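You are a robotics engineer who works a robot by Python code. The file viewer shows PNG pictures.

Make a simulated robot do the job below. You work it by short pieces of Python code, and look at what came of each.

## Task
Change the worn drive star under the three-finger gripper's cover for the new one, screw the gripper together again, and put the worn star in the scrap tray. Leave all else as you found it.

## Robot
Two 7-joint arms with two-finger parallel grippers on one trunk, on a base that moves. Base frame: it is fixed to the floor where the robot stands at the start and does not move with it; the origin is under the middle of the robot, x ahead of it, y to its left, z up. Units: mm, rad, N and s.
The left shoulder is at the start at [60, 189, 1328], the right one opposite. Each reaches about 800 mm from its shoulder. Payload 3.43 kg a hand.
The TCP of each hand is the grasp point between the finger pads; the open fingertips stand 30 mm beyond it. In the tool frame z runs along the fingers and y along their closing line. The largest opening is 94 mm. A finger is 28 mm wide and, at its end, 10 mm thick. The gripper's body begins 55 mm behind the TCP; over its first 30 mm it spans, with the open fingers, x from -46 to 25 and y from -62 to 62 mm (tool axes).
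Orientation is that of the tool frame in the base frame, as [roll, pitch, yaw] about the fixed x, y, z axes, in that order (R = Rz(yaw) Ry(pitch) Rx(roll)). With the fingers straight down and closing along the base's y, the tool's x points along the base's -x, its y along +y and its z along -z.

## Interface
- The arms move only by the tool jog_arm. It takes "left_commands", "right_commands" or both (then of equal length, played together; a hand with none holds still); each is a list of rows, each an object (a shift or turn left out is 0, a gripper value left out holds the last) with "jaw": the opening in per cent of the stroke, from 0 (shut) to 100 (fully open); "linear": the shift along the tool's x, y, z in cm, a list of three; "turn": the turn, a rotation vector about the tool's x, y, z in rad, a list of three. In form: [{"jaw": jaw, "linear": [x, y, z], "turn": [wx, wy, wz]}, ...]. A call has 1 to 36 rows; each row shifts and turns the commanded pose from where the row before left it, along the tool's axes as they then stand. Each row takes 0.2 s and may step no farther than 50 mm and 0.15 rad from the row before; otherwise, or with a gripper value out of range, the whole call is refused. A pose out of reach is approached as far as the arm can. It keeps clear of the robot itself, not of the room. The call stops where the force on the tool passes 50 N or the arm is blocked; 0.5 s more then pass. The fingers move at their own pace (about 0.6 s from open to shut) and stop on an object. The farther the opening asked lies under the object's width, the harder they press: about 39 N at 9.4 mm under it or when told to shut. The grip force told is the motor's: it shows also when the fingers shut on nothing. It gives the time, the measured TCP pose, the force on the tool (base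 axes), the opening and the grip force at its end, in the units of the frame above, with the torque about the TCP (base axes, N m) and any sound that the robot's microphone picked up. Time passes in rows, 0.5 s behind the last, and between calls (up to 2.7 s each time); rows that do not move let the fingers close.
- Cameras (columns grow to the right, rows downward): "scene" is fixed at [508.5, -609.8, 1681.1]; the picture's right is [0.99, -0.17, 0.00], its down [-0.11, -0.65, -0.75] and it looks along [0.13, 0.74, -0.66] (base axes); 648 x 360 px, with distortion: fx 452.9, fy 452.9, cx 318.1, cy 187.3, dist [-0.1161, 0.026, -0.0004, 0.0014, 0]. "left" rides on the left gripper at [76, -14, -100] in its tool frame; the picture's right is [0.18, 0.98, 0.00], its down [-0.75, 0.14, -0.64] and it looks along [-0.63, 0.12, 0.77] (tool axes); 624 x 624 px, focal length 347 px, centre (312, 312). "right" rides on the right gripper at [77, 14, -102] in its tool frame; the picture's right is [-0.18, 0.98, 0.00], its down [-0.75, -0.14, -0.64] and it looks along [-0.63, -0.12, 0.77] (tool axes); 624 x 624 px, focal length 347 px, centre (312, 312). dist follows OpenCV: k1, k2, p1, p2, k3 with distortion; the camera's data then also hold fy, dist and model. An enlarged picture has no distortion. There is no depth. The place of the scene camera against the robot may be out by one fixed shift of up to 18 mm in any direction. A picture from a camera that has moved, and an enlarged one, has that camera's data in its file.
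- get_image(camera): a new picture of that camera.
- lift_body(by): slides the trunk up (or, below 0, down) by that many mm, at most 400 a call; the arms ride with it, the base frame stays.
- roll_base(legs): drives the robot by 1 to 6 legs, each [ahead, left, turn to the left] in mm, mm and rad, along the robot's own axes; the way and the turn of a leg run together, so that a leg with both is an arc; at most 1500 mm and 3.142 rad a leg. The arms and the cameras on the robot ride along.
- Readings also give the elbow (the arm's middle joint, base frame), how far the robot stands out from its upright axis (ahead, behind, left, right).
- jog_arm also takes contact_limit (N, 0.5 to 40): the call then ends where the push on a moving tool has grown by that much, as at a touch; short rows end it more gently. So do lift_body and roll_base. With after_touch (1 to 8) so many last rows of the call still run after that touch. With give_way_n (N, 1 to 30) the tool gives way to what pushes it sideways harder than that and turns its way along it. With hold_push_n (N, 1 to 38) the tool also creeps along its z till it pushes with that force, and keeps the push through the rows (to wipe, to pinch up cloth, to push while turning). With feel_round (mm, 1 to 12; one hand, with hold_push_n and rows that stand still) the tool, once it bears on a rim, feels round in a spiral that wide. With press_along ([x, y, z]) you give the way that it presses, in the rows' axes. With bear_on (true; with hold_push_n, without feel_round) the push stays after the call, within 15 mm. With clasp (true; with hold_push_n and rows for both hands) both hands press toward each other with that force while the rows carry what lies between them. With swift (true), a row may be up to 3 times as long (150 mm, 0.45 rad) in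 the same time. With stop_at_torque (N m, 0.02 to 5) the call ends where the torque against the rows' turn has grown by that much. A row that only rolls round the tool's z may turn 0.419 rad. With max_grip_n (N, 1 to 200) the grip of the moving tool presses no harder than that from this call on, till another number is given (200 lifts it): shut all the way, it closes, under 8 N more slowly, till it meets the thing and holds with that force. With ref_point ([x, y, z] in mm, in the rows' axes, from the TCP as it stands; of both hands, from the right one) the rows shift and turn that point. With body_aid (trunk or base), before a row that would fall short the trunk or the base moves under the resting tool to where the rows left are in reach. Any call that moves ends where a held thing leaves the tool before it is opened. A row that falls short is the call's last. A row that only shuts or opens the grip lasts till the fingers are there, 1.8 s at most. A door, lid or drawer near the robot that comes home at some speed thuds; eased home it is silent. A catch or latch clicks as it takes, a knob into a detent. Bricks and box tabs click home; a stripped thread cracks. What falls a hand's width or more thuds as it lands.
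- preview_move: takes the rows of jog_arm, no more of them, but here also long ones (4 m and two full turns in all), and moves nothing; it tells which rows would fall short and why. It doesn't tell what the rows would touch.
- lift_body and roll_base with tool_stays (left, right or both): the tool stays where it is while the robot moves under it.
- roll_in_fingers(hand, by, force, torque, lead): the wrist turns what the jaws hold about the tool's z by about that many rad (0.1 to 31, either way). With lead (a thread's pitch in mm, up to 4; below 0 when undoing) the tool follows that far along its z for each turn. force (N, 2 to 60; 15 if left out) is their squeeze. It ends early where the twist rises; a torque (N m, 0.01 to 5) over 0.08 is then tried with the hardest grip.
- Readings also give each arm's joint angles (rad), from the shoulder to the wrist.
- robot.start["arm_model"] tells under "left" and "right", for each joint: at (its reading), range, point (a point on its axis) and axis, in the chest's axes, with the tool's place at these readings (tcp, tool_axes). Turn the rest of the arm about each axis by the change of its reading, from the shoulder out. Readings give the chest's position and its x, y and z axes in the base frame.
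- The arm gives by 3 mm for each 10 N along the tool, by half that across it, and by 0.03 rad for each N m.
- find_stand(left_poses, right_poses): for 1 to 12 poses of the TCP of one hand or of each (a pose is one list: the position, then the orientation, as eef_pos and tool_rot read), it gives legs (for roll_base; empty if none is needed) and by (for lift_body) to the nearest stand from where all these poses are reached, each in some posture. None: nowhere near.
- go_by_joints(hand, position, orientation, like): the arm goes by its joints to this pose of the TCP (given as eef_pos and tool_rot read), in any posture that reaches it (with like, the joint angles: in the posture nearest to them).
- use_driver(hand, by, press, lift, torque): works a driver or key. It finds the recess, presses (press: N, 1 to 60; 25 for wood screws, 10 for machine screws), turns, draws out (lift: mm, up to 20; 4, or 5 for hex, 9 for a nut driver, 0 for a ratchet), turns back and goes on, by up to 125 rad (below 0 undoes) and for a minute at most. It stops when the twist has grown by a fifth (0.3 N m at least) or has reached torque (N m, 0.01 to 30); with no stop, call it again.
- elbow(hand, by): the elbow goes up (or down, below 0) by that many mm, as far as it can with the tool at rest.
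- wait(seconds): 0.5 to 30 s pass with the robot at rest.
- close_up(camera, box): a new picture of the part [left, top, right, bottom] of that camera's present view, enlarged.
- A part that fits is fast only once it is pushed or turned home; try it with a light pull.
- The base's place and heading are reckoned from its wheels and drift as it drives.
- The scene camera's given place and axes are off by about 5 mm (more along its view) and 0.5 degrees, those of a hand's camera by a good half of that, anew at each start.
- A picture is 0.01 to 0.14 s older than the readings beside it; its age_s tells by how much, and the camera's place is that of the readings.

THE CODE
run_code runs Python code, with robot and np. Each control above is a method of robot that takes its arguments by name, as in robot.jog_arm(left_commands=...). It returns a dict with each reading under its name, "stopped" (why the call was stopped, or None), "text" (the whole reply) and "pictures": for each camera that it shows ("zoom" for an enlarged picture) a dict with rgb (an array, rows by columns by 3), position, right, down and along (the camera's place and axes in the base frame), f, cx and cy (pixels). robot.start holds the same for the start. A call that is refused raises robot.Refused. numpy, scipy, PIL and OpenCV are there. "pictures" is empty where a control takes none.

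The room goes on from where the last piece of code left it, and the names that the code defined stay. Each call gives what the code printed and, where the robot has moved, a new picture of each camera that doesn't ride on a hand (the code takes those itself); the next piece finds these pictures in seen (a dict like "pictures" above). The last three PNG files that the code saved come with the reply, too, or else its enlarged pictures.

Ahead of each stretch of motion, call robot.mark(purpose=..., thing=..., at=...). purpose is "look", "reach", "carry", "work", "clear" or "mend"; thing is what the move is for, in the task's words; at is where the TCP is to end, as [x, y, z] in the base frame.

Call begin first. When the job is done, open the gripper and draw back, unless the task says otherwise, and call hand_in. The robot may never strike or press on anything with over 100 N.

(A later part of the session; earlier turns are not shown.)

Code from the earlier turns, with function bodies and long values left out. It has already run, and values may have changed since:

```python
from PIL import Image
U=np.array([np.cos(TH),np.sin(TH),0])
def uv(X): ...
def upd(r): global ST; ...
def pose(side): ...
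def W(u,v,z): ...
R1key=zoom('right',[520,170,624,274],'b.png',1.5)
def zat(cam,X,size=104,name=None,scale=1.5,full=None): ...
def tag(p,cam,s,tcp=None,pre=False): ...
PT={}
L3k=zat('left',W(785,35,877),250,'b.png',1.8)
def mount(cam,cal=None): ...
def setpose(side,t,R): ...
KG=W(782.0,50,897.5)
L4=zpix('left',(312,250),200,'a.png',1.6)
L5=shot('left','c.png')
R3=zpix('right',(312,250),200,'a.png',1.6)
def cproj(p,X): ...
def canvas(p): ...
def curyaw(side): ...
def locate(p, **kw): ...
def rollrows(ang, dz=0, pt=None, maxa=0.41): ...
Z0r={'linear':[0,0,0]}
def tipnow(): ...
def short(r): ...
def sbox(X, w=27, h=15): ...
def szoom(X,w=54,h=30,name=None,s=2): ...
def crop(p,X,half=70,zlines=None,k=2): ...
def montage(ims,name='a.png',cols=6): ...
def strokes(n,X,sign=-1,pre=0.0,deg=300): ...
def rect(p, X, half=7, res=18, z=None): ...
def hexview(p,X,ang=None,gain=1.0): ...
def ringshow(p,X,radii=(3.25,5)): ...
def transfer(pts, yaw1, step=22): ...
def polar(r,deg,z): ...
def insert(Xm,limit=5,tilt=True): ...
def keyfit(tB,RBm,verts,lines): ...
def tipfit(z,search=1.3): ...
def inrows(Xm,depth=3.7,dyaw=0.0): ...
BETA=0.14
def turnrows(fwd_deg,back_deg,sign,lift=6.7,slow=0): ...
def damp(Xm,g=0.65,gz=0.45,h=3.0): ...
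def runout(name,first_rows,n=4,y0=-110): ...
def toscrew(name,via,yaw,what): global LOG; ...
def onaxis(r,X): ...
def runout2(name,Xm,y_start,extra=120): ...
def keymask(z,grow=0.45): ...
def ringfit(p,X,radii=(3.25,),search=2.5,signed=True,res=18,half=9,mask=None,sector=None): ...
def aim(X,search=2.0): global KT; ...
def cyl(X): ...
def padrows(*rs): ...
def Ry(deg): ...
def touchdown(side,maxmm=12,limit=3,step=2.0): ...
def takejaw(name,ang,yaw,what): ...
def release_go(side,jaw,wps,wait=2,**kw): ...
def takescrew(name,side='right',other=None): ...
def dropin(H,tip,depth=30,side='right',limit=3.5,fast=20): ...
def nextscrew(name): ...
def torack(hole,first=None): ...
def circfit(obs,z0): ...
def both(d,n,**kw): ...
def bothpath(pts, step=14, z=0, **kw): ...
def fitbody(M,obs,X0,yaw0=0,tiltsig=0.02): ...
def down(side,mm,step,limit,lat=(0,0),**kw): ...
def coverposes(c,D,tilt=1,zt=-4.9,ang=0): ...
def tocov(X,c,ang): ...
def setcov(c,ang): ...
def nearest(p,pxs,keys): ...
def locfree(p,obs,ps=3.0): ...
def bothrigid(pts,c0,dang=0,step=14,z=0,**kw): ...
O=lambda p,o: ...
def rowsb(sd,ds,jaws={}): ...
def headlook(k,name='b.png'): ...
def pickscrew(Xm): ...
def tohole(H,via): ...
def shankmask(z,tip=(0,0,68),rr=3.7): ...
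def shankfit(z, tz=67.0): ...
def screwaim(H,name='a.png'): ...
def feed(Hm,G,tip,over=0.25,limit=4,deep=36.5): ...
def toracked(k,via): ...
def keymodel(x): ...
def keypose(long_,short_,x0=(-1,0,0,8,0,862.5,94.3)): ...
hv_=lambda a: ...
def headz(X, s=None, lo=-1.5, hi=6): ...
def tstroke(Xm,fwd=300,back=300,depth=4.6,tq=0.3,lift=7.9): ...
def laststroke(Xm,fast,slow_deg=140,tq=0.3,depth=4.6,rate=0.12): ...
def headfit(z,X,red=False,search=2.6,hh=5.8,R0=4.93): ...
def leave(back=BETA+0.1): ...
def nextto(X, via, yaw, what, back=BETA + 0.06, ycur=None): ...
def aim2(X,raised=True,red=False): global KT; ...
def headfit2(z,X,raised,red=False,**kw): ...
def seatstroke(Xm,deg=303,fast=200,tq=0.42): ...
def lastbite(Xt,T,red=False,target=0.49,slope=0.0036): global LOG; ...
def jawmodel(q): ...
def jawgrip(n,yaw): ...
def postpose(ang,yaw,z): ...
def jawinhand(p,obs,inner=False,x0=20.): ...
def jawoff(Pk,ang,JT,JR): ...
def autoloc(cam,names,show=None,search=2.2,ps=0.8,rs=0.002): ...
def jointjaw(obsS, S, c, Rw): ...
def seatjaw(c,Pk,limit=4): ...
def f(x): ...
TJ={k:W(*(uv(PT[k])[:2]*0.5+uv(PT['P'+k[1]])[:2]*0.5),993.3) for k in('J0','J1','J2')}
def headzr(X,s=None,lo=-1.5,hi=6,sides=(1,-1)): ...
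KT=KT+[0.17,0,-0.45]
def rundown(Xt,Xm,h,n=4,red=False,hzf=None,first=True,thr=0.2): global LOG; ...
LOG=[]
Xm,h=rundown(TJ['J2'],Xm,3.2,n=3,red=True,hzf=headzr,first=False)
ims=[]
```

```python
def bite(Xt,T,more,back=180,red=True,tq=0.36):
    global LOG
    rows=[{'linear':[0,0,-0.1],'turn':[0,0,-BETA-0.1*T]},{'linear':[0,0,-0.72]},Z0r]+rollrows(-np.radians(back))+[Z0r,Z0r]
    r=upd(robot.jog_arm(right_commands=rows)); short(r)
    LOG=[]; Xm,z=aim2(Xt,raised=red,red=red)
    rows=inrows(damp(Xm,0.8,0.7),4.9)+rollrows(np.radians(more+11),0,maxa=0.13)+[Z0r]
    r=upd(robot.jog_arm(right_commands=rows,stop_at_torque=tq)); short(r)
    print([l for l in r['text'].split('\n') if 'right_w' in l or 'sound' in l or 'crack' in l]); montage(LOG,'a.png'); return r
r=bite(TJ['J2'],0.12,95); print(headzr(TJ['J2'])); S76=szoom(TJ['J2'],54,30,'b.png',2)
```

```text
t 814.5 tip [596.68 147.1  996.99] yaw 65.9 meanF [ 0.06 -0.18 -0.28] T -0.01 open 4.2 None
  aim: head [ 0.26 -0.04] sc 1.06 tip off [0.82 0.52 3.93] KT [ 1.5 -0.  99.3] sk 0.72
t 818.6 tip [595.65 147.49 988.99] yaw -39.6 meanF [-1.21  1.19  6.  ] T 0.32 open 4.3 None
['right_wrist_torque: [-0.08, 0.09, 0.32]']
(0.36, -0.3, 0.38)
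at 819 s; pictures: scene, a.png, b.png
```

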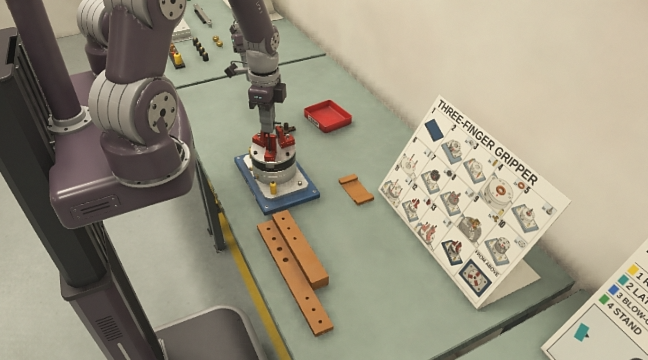

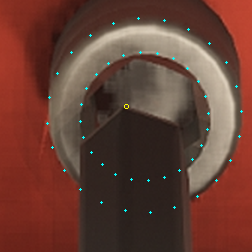

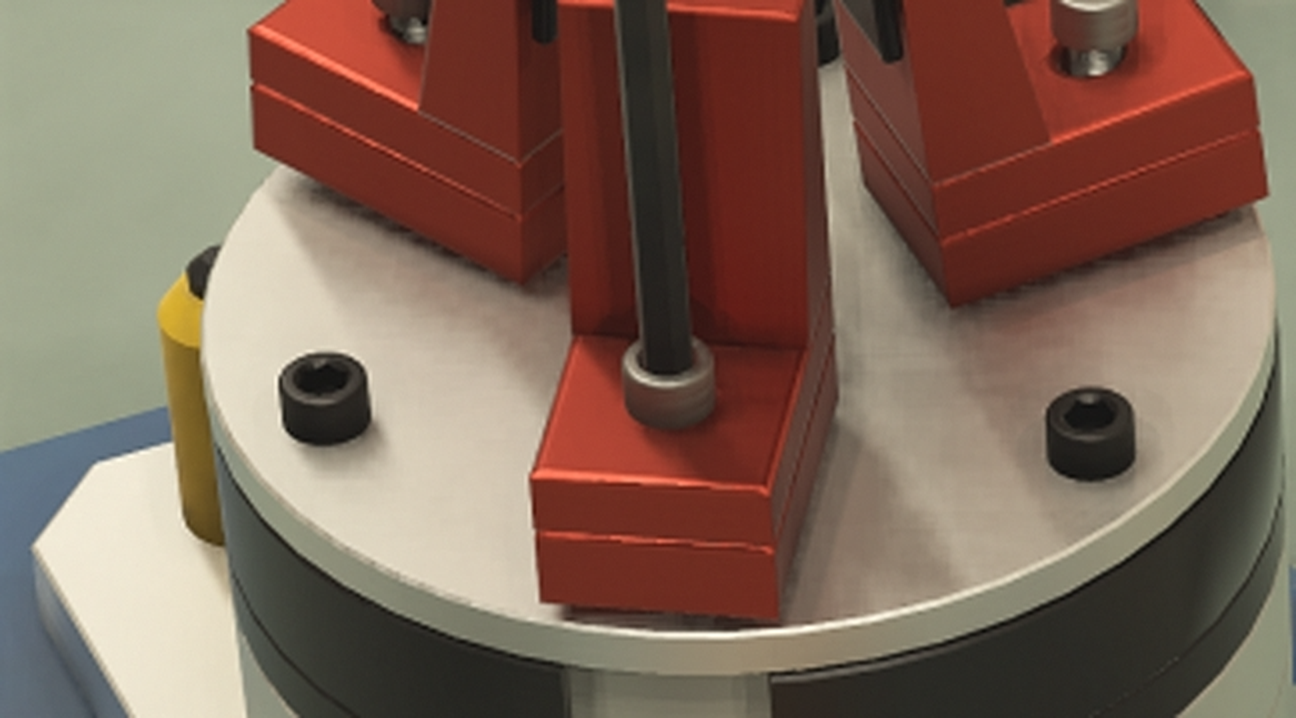

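```python
def finish(T,target=0.48,deg=62):
    r=upd(robot.jog_arm(right_commands=rollrows(np.radians(deg),0,maxa=0.07),stop_at_torque=float(max(0.06,target-T)))); short(r)
    print([l for l in r['text'].split('\n') if 'right_w' in l or 'sound' in l or 'crack' in l]); return r
r=finish(0.32); S77=szoom(TJ['J2'],54,30,'b.png',2)
s=szoom(TJ['J0'],27,15,None,1); s1=szoom(TJ['J1'],27,15,None,1); montage([hexview(s,TJ['J0']+[0,0,3.9]),hexview(s1,TJ['J1']+[0,0,4])],'a.png')
```

```text
t 821.8 tip [595.17 146.45 988.79] yaw -78.7 meanF [-0.94  0.69 -0.8 ] T 0.27 open 4.3 stopped in row 11 (right hand): the torque grew by the amount asked; the commanded pose is now the measured one
['right_wrist_torque: [-0.06, 0.03, 0.27]']
at 822 s; pictures: scene, b.png, a.png
```

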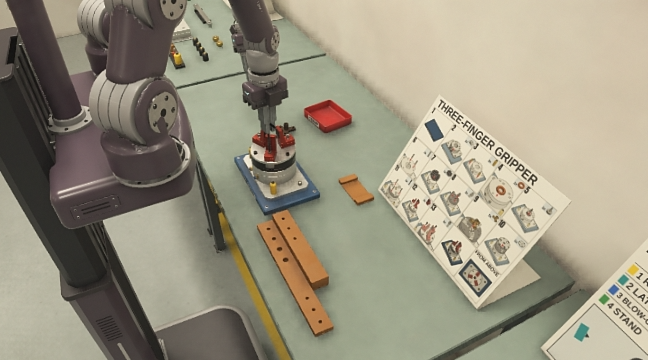

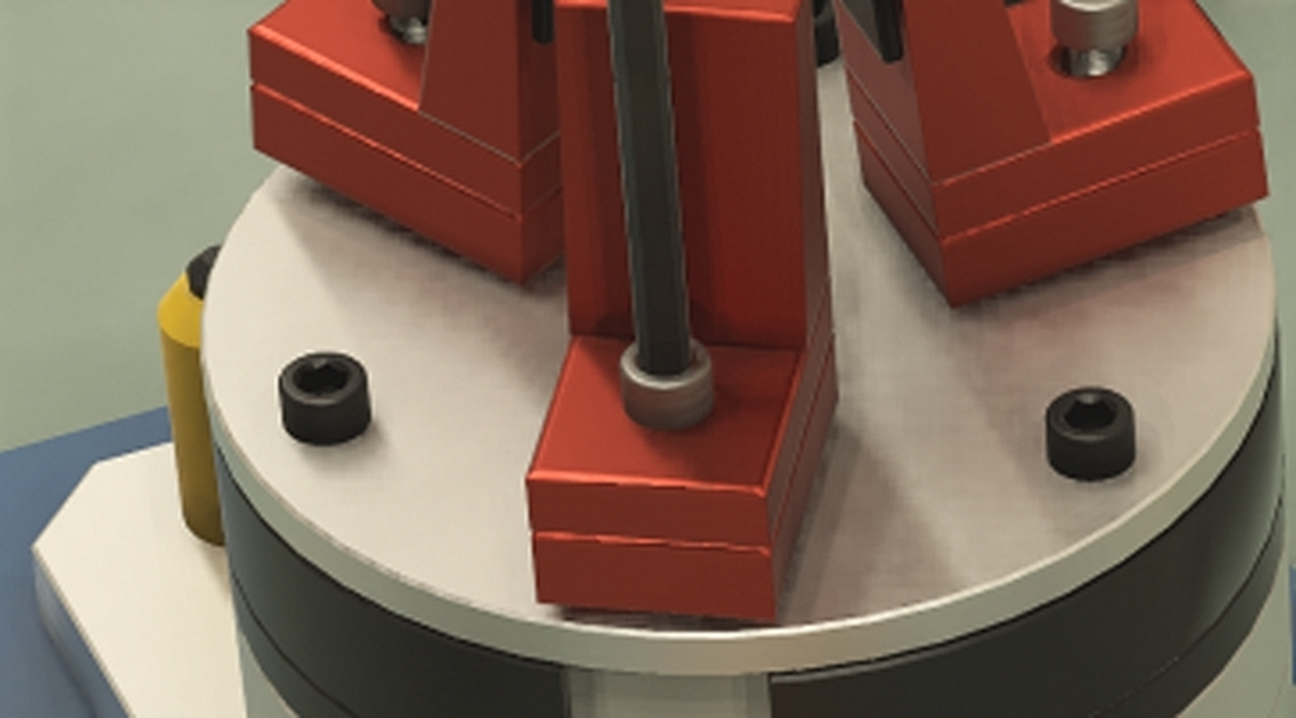

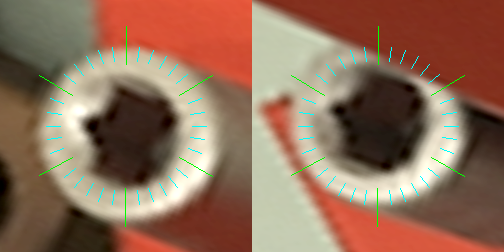

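```python
X=TJ['J0']+[0,0,3.9]
r=nextto(X,[W(620,135,1003),W(655,155,1004)],194,'jaw screw',back=BETA+0.02)
LOG=[]; Xm,z=aim2(X,red=True); montage(LOG+[hexview(z,Xm)],'a.png'); print(headzr(TJ['J0']),headzr(TJ['J2'])); print([l for l in r['text'].split('\n') if 'allow' in l or 'reach' in l])
S78=szoom(W(635,170,995),54,30,'b.png',2); t,R=pose('right'); print(cproj(S78,t+R@KT),cproj(S78,X))
```

```text
t 825.1 tip [ 662.94  183.94 1003.6 ] yaw -166.3 meanF [-0.08 -0.08 -0.41] T 0.0 open 4.1 None
  aim: head [ 0.08 -0.76] sc 1.18 tip off [ 0.47 -0.23  7.05] KT [ 1.8  0.2 99.3] sk 1.03
(3.84, 0.4, 0.26) (0.18, 0.1, 0.38)
["right joints allow a turn about the tool's z of: [5.585, -0.175]"]
[843.51 170.16] [838.06 219.11]
at 825 s; pictures: scene, a.png, b.png
```

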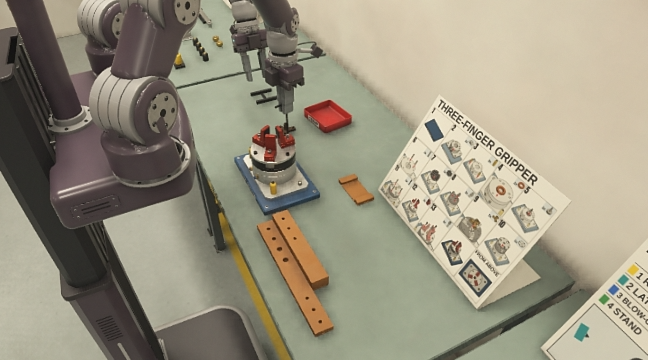

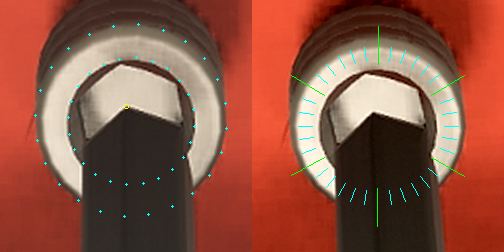

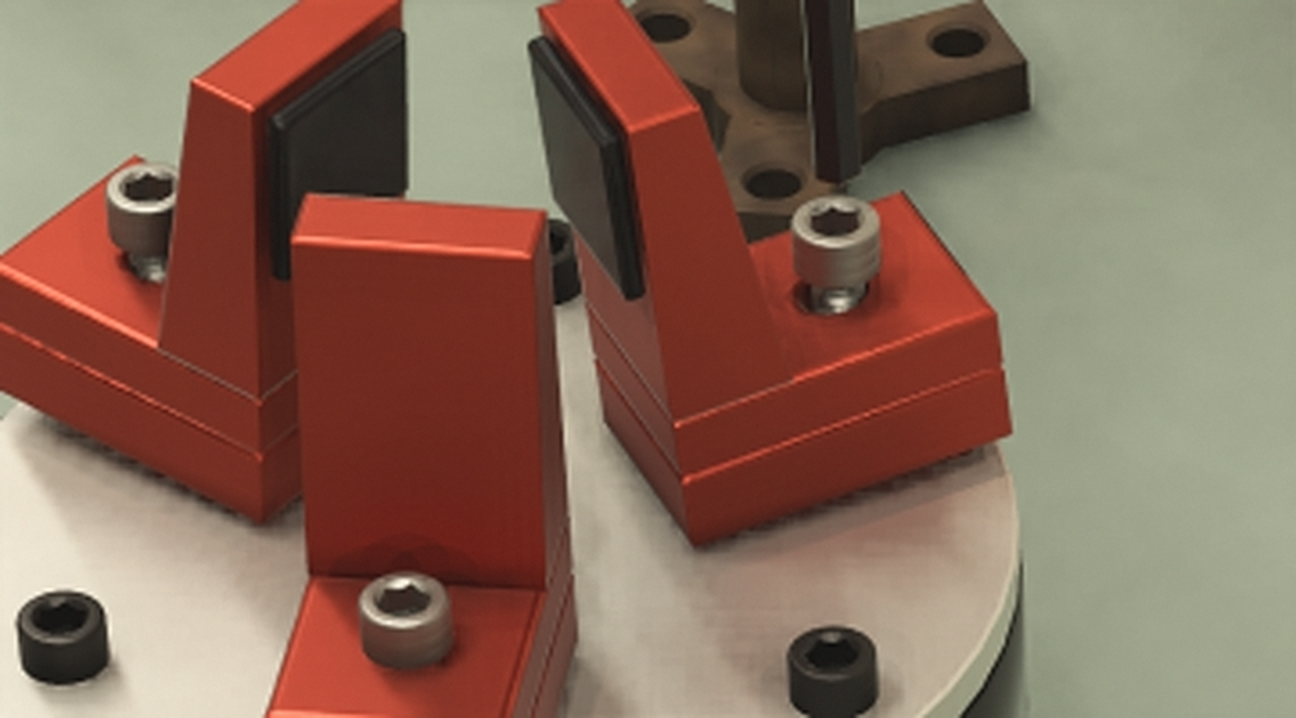

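```python
LOG=[]; Xm,h=rundown(TJ['J0'],Xm+U*0.45,3.9,n=4,red=True,hzf=headzr,thr=0.15)
S79=szoom(TJ['J0'],54,30,'b.png',2)
```

```text
t 833.4 tip [662.73 186.71 999.49] yaw -166.4 meanF [ 0.52 -0.36  0.2 ] T 0.0 open 4.1 None
   h expected 3.07 seen (3.06, 0.35, 0.28)
  aim: head [0.2  0.86] sc 1.19 tip off [0.2  0.46 3.18] KT [ 1.95 -0.1  99.3 ] sk 0.84
t 841.5 tip [662.77 186.7  998.19] yaw -166.6 meanF [-0.12 -0.07  0.1 ] T 0.01 open 4.1 None
   h expected 2.23 seen (2.22, 0.3, 0.3)
  aim: head [0.8  0.38] sc 1.19 tip off [-0.39  0.59  2.8 ] KT [ 1.95 -0.1  99.3 ] sk 0.79
t 848.9 tip [661.7  185.52 998.4 ] yaw -166.4 meanF [-1.43  0.11 -0.2 ] T 0.02 open 4.1 None
   h expected 1.39 seen (1.11, 0.4, 0.35)
  aim: head [-0.34 -0.16] sc 1.18 tip off [-0.09  0.77  4.53] KT [ 1.95 -0.1  99.3 ] sk 0.87
t 856.7 tip [660.68 185.64 995.21] yaw -166.4 meanF [-0.12 -1.11 -0.4 ] T 0.0 open 4.1 None
   h expected 0.28 seen (0.24, 0.5, 0.4)
  aim: head [-0.16 -0.64] sc 1.2 tip off [-0.43  0.82  2.27] KT [ 2.   -0.05 99.3 ] sk 0.76
at 857 s; pictures: scene, a.png, b.png
```

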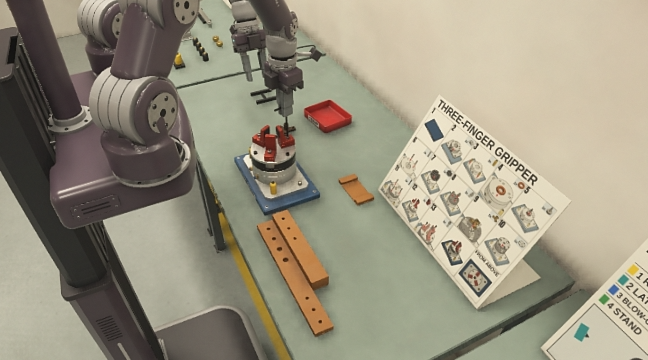

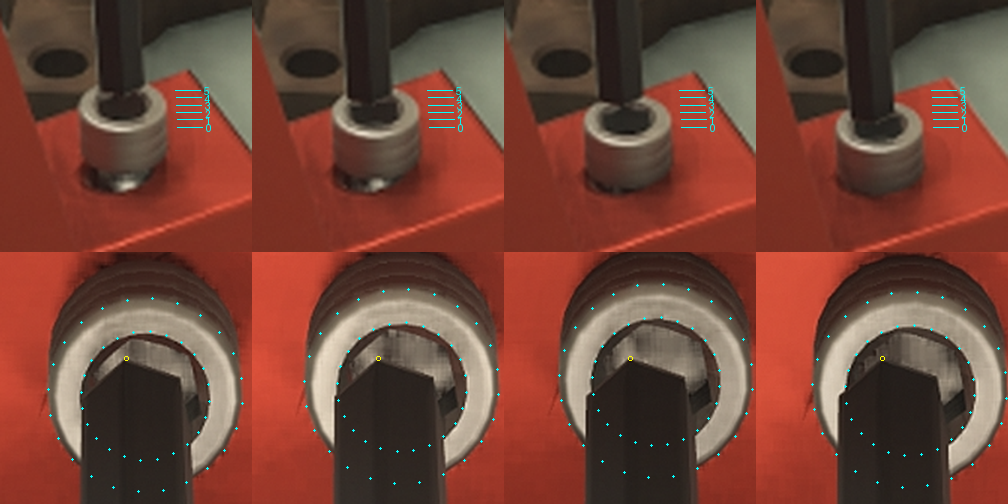

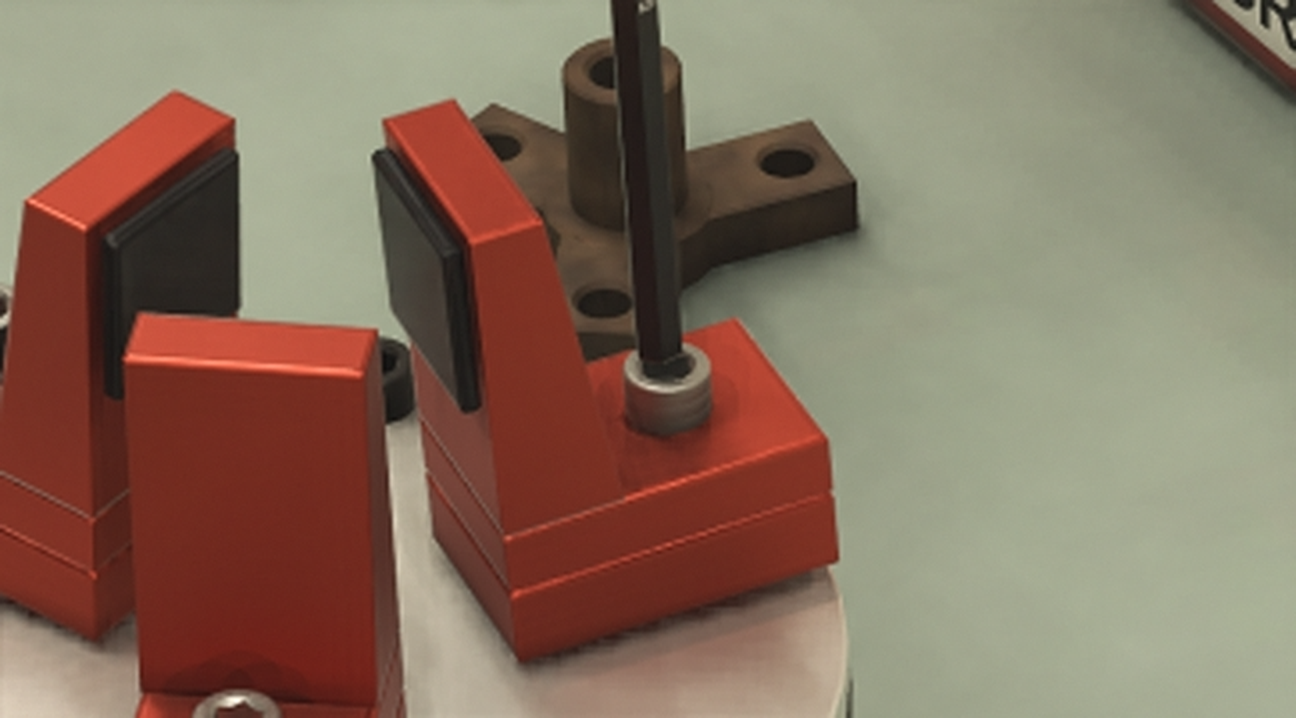

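```python
r=seatstroke(damp(Xm,0.65,0.6),deg=308,fast=190); print(headzr(TJ['J0']))
S80=szoom(TJ['J0'],54,30,'b.png',2)
```

```text
t 861.9 tip [662.42 185.3  988.6 ] yaw -113.6 meanF [ 0.64 -0.29  4.7 ] T 0.13 open 4.1 None
(-0.27, 0.3, 0.43)
at 862 s; pictures: scene, b.png
```

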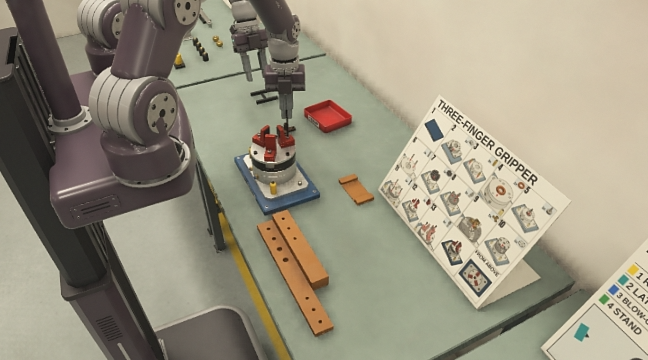

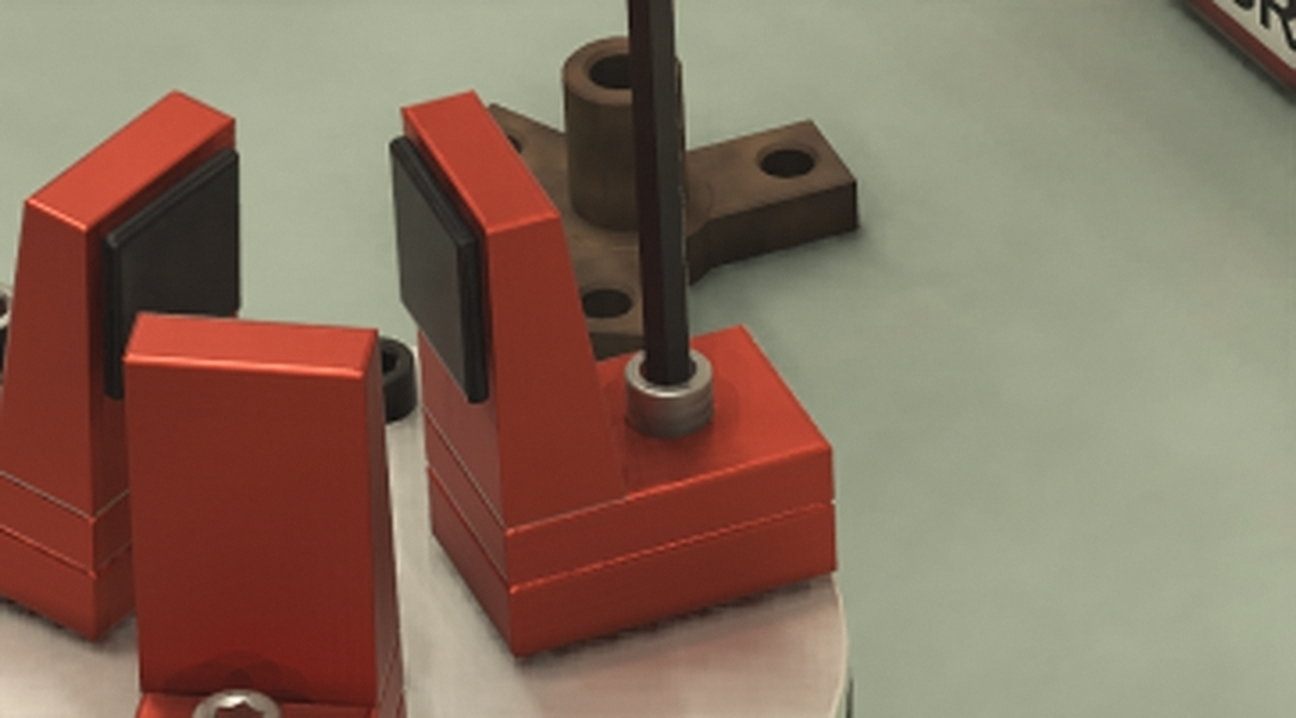

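```python
r=bite(TJ['J0'],0.13,130,tq=0.42); T=r['right_wrist_torque'][2]
if T<0.44 and not r['stopped']: r=finish(T,deg=40)
print(headzr(TJ['J0'])); S81=szoom(TJ['J0'],54,30,'b.png',2)
```

```text
t 864.5 tip [660.33 184.36 996.39] yaw 74.7 meanF [ 0.31 -0.06 -0.58] T 0.0 open 4.1 None
  aim: head [-0.4 -0.4] sc 1.0 tip off [-0.68  0.31  2.43] KT [ 2.05 -0.05 99.3 ] sk 0.72
t 869.5 tip [661.2 185.1 989.3] yaw -65.9 meanF [-0.97  1.33  2.9 ] T 0.4 open 4.2 None
['right_wrist_torque: [-0.09, 0.04, 0.4]']
t 870.5 tip [660.44 184.02 989.3 ] yaw -71.6 meanF [-0.29  1.86  0.3 ] T 0.3 open 4.3 stopped in row 4 (right hand): the torque grew by the amount asked; the commanded pose is now the measured one
['right_wrist_torque: [0.04, 0.04, 0.3]']
(-0.42, 0.1, 0.42)
at 870 s; pictures: scene, a.png, b.png
```

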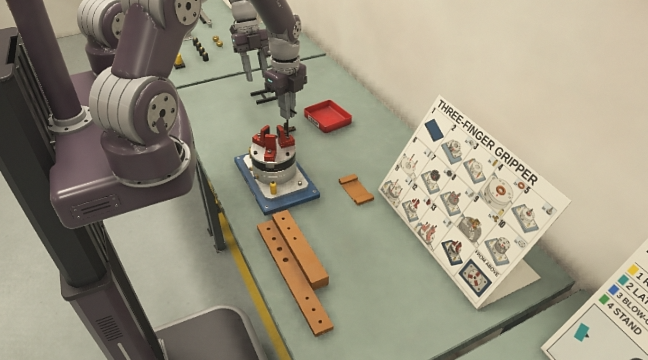

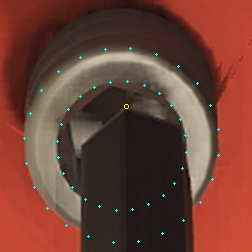

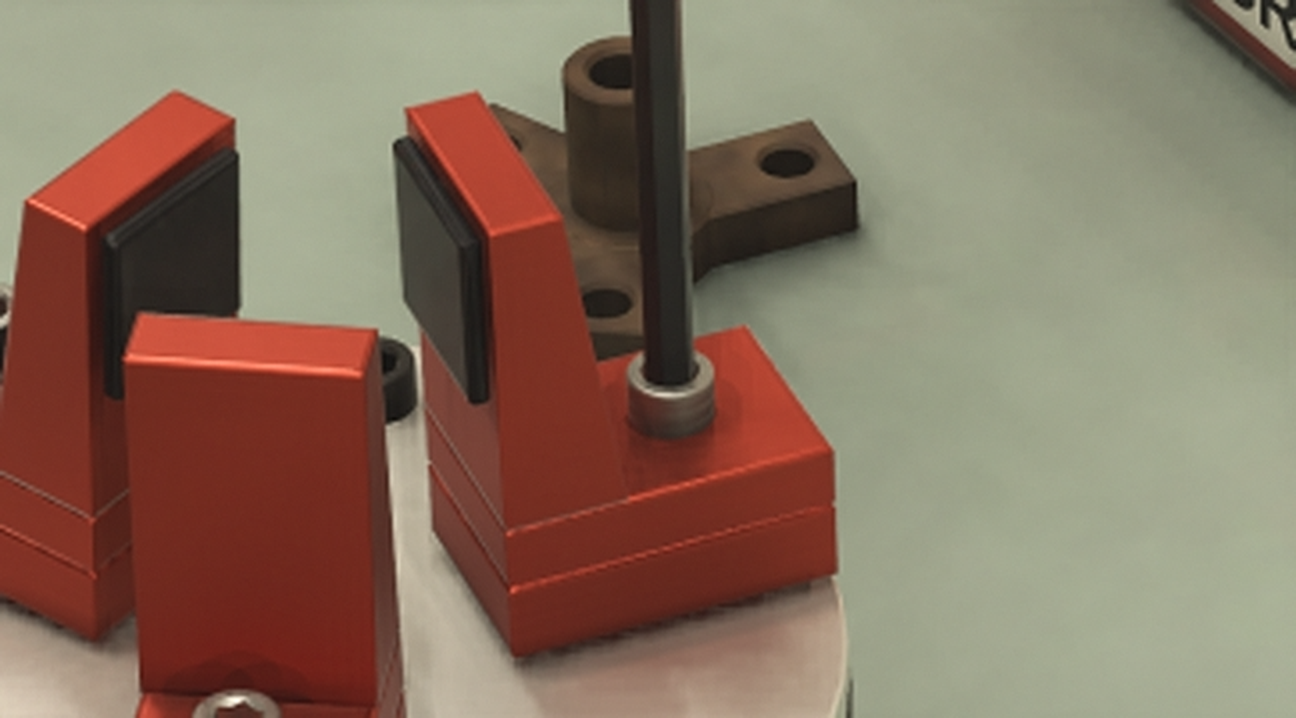

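```python
X=TJ['J1']+[0,0,3.9]
r=nextto(X,[W(655,217,1002),W(618,236,1003)],193,'jaw screw',back=BETA+0.02)
hz1=lambda X:headzr(X,sides=(1,))
LOG=[]; Xm,z=aim2(X,red=True); montage(LOG+[hexview(z,Xm)],'a.png'); print(hz1(TJ['J1'])); print([l for l in r['text'].split('\n') if 'allow' in l or 'reach' in l])
S82=szoom(W(610,205,1000),54,30,'b.png',2); t,R=pose('right'); print(cproj(S82,t+R@KT),cproj(S82,X))
```

```text
t 873.5 tip [ 594.91  224.22 1001.88] yaw -167.2 meanF [-0.21 -0.15 -0.34] T 0.02 open 4.1 None
  aim: head [0.2  0.38] sc 1.0 tip off [0.72 0.04 4.64] KT [ 2.85  0.35 99.3 ] sk 0.53
(4.11, -0.2, 0.4)
["right joints allow a turn about the tool's z of: [5.411, -0.349]"]
[485.68 295.8 ] [482.73 334.13]
at 874 s; pictures: scene, a.png, b.png
```

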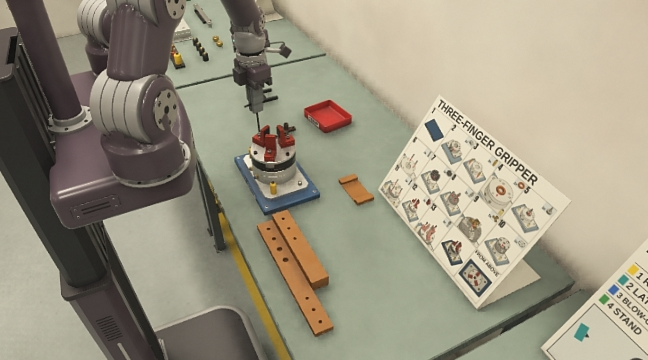

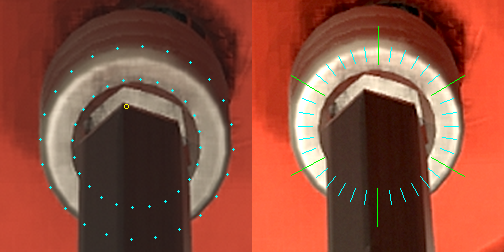

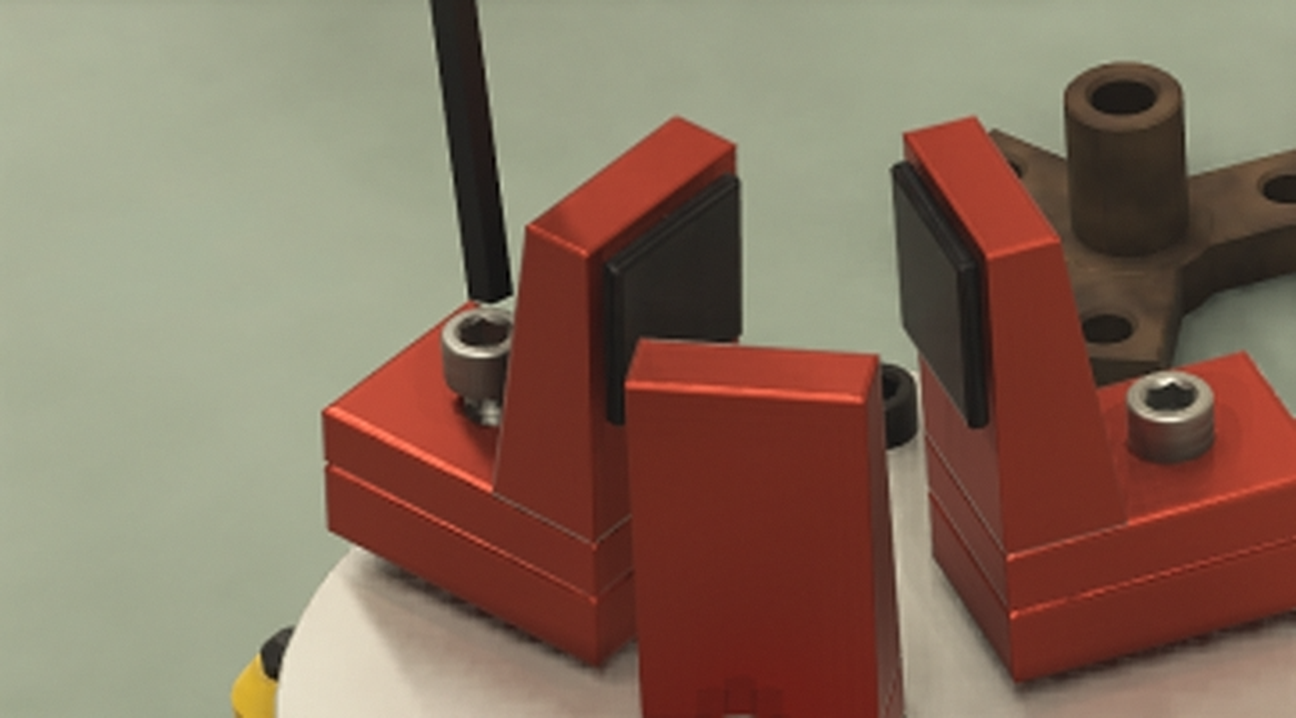

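```python
setpose('right',*z['tcp']); 
t,R=autoloc('right',['C0t','C1t','C2t','Bnl'],search=2.0)
LOG=[]; z=zat('right',X,80); dk,sk=tipfit(z,search=1.0); KT=KT+dk; print(KT,sk)
o=mount('right')[0]; dray=(KT-o)/np.linalg.norm(KT-o)
s=szoom(X+[0,0,5],27,15,None,2)
im,d=canvas(s)
for a in range(0,360,60): q=cproj(s,t+R@(KT+hv_(a))); d.ellipse([q[0]-2,q[1]-2,q[0]+2,q[1]+2],fill='cyan')
q=cproj(s,X); d.ellipse([q[0]-2,q[1]-2,q[0]+2,q[1]+2],fill='lime')
im.crop((450,180,850,540)).resize((800,720),Image.LANCZOS).save('b.png')
Xm,z=aim2(X,red=True); montage(LOG,'a.png')
```

```text
right autoloc ['C0t', 'C1t', 'C2t', 'Bnl'] dv [ 0.16 -0.12 -0.15] [ 0.07 -0.08 -0.07] res [0.14 0.06 0.04 0.1 ]
[ 3.05  0.3  99.3 ] 0.9075670163269738
  aim: head [0.74 0.8 ] sc 0.99 tip off [0.79 0.13 4.39] KT [ 3.05  0.3  99.3 ] sk 0.91
at 874 s; pictures: b.png, a.png
```

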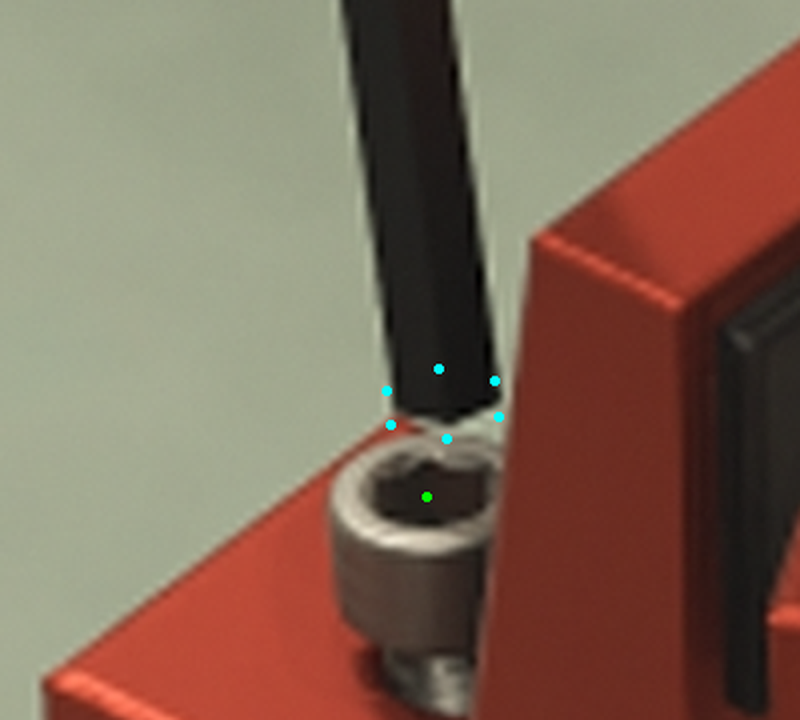

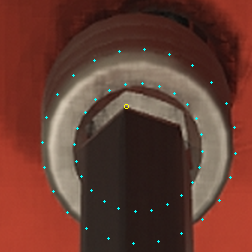

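```python
KT=np.array([3.25,0.3,98.75])
LOG=[]; Xm,h=rundown(TJ['J1'],Xm-U*0.3,4.05,n=4,red=True,hzf=hz1,thr=0.15)
if 0.1<h<1.3:
    r=seatstroke(damp(Xm,0.65,0.6),deg=306,fast=200); print(hz1(TJ['J1']))
S83=szoom(W(610,205,1000),54,30,'b.png',2)
```

```text
t 883.6 tip [ 596.75  225.2  1000.24] yaw -167.5 meanF [-0.33 -0.42 -0.2 ] T 0.01 open 4.1 None
   h expected 3.22 seen (3.45, -0.15, 0.47)
  aim: head [0.8  0.86] sc 1.02 tip off [0.33 0.78 4.12] KT [ 3.3   0.   98.75] sk 0.82
t 891.9 tip [595.77 224.65 998.47] yaw -167.4 meanF [0.01 0.73 0.5 ] T 0.02 open 4.1 None
   h expected 2.62 seen (2.67, -0.25, 0.47)
  aim: head [ 0.56 -0.16] sc 1.02 tip off [0.04 0.86 3.19] KT [ 3.45  0.05 98.75] sk 0.78
t 899.8 tip [594.26 223.11 997.45] yaw -167.5 meanF [-0.11 -0.38  0.1 ] T 0.01 open 4.1 None
   h expected 1.84 seen (1.8, -0.15, 0.43)
  aim: head [ 0.32 -0.88] sc 1.05 tip off [-1.47 -0.05  2.62] KT [ 3.5  -0.05 98.75] sk 0.66
t 907.3 tip [596.   225.48 996.43] yaw -167.3 meanF [ 0.07 -0.12 -0.1 ] T -0.02 open 4.1 None
   h expected 0.97 seen (1.05, -0.25, 0.46)
  aim: head [1.28 0.44] sc 1.0 tip off [-0.75  0.95  2.03] KT [ 3.55  0.   98.75] sk 0.72
t 912.3 tip [595.22 224.08 989.55] yaw -113.1 meanF [0.37 0.2  3.  ] T 0.15 open 4.1 None
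(0.15, -0.05, 0.47)
at 912 s; pictures: scene, a.png, b.png
```

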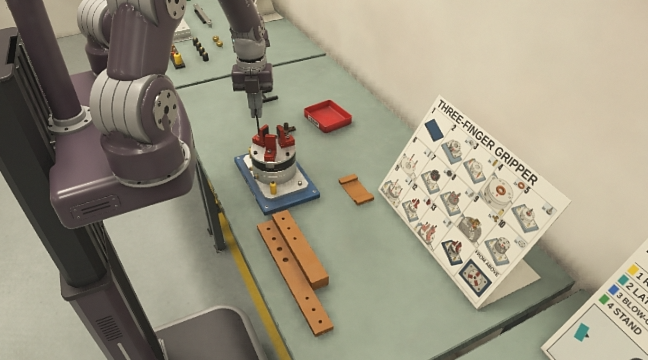

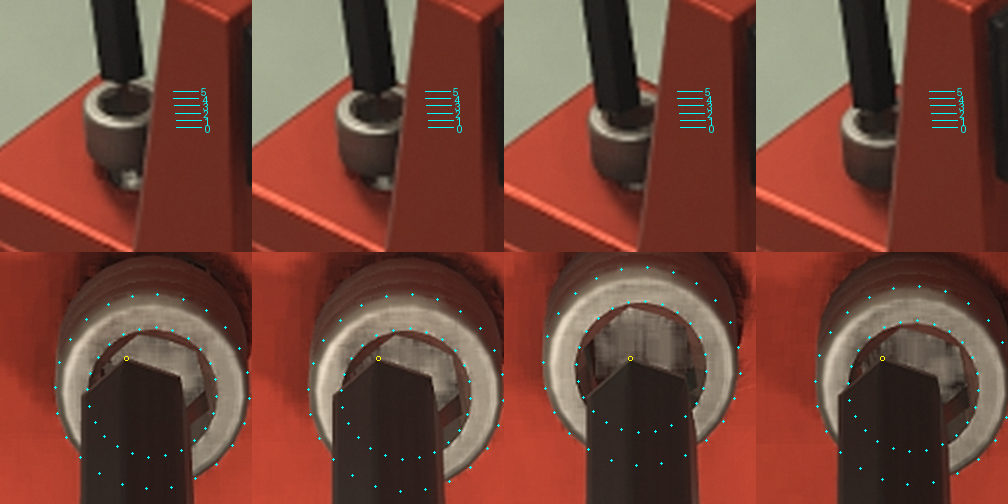

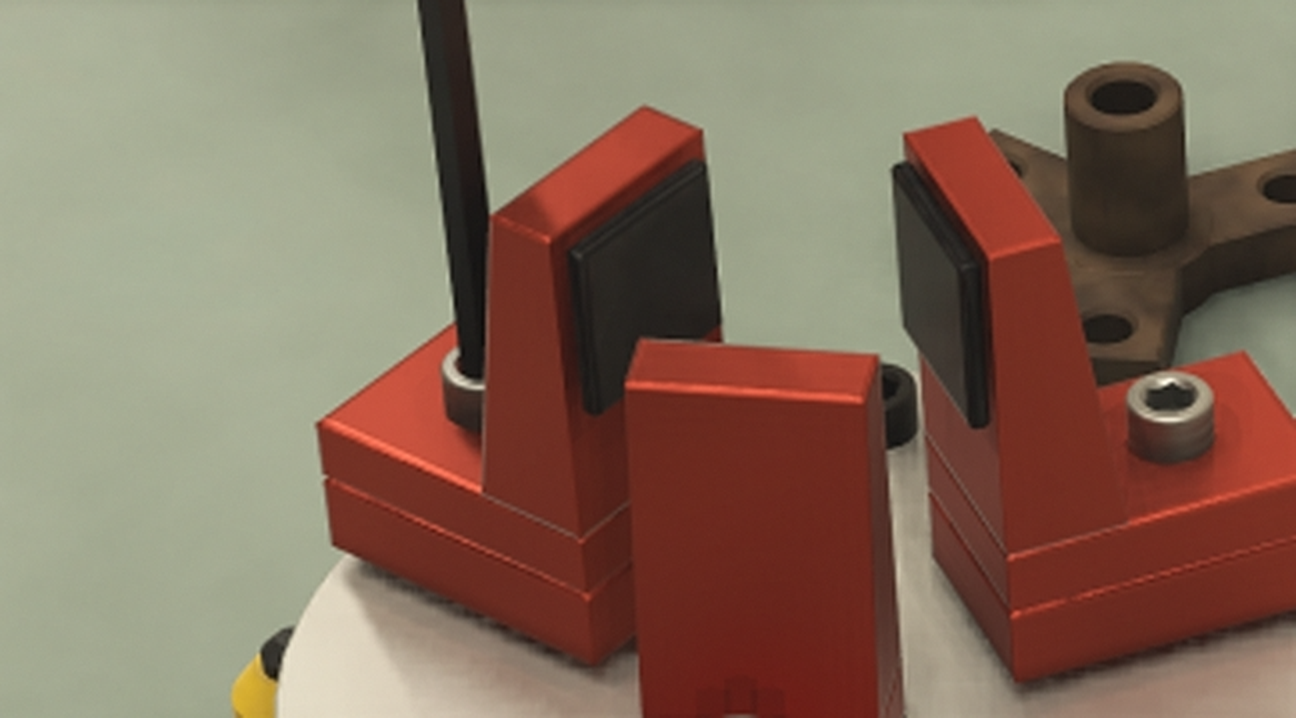

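```python
r=bite(TJ['J1'],0.15,130,tq=0.42); T=r['right_wrist_torque'][2]
if T<0.45 and not r['stopped']: r=finish(T,deg=40)
print(hz1(TJ['J1'])); S84=szoom(W(617,185,995),72,40,'b.png',2)
```

```text
t 915.0 tip [595.32 223.64 996.46] yaw 75.8 meanF [ 0.29 -0.39 -0.25] T 0.0 open 4.1 None
  aim: head [0.5  0.26] sc 0.89 tip off [-0.43  0.35  3.57] KT [ 3.65  0.1  98.75] sk 0.8
t 920.4 tip [595.51 225.25 989.74] yaw -64.6 meanF [-0.82  0.76  2.4 ] T 0.37 open 4.5 None
['right_wrist_torque: [-0.04, 0.0, 0.37]']
t 924.4 tip [595.19 224.49 990.77] yaw -98.9 meanF [ 0.27  1.28 -0.2 ] T 0.22 open 4.5 stopped in row 10 (right hand): the torque grew by the amount asked; the commanded pose is now the measured one
['right_wrist_torque: [0.04, -0.02, 0.22]']
(0.12, -0.4, 0.47)
at 924 s; pictures: scene, a.png, b.png
```

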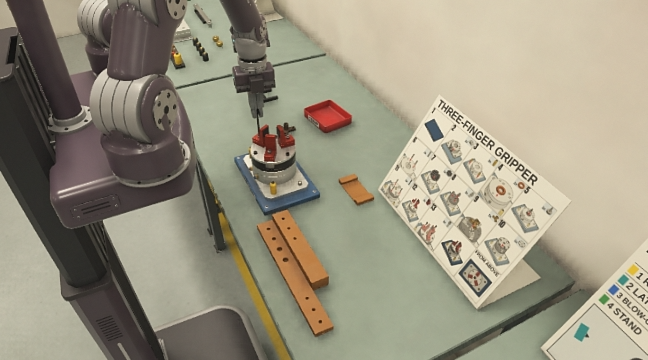

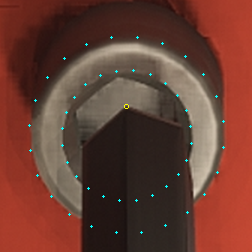

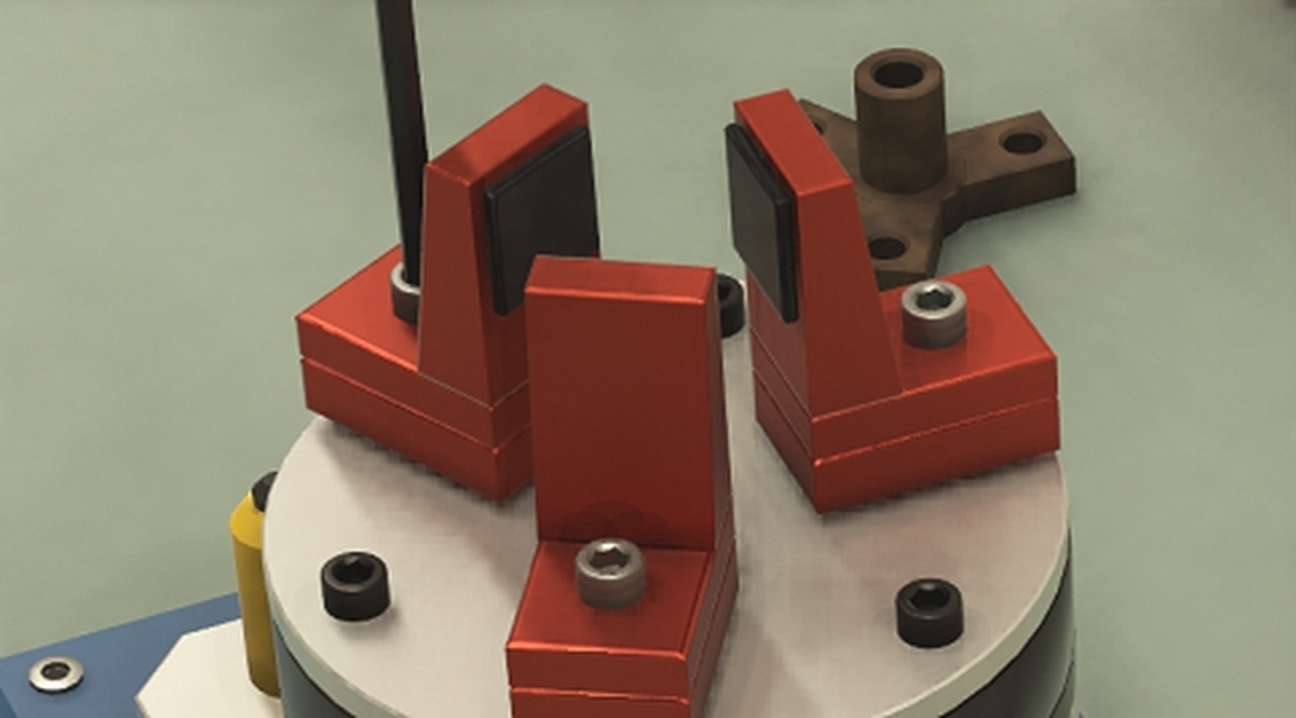

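```python
ims=[Image.fromarray(p_['rgb']).resize((624,624)) for p_ in (L3k,L4,L5,R3)]
montage(ims,'a.png',cols=2); S85=szoom(W(790,40,872),63,35,'b.png',2)
print(uv(KG) if np.size(KG)==3 else KG, uv(PT['mark'])); print([ (nm,uv(globals()[nm]['tcp'][0])) for nm in('L3k','L4','L5') if globals()[nm].get('tcp') is not None])
Image.fromarray(R1key['rgb']).resize((900,900),Image.LANCZOS).save('c.png')
```

```text
[782.   50.  897.5] [781.53  40.14 876.77]
[('L3k', array([780.47,  47.62, 945.7 ])), ('L4', array([781.65,  49.15, 897.9 ])), ('L5', array([ 639.32,   96.85, 1102.3 ]))]
at 924 s; pictures: a.png, b.png, c.png
```

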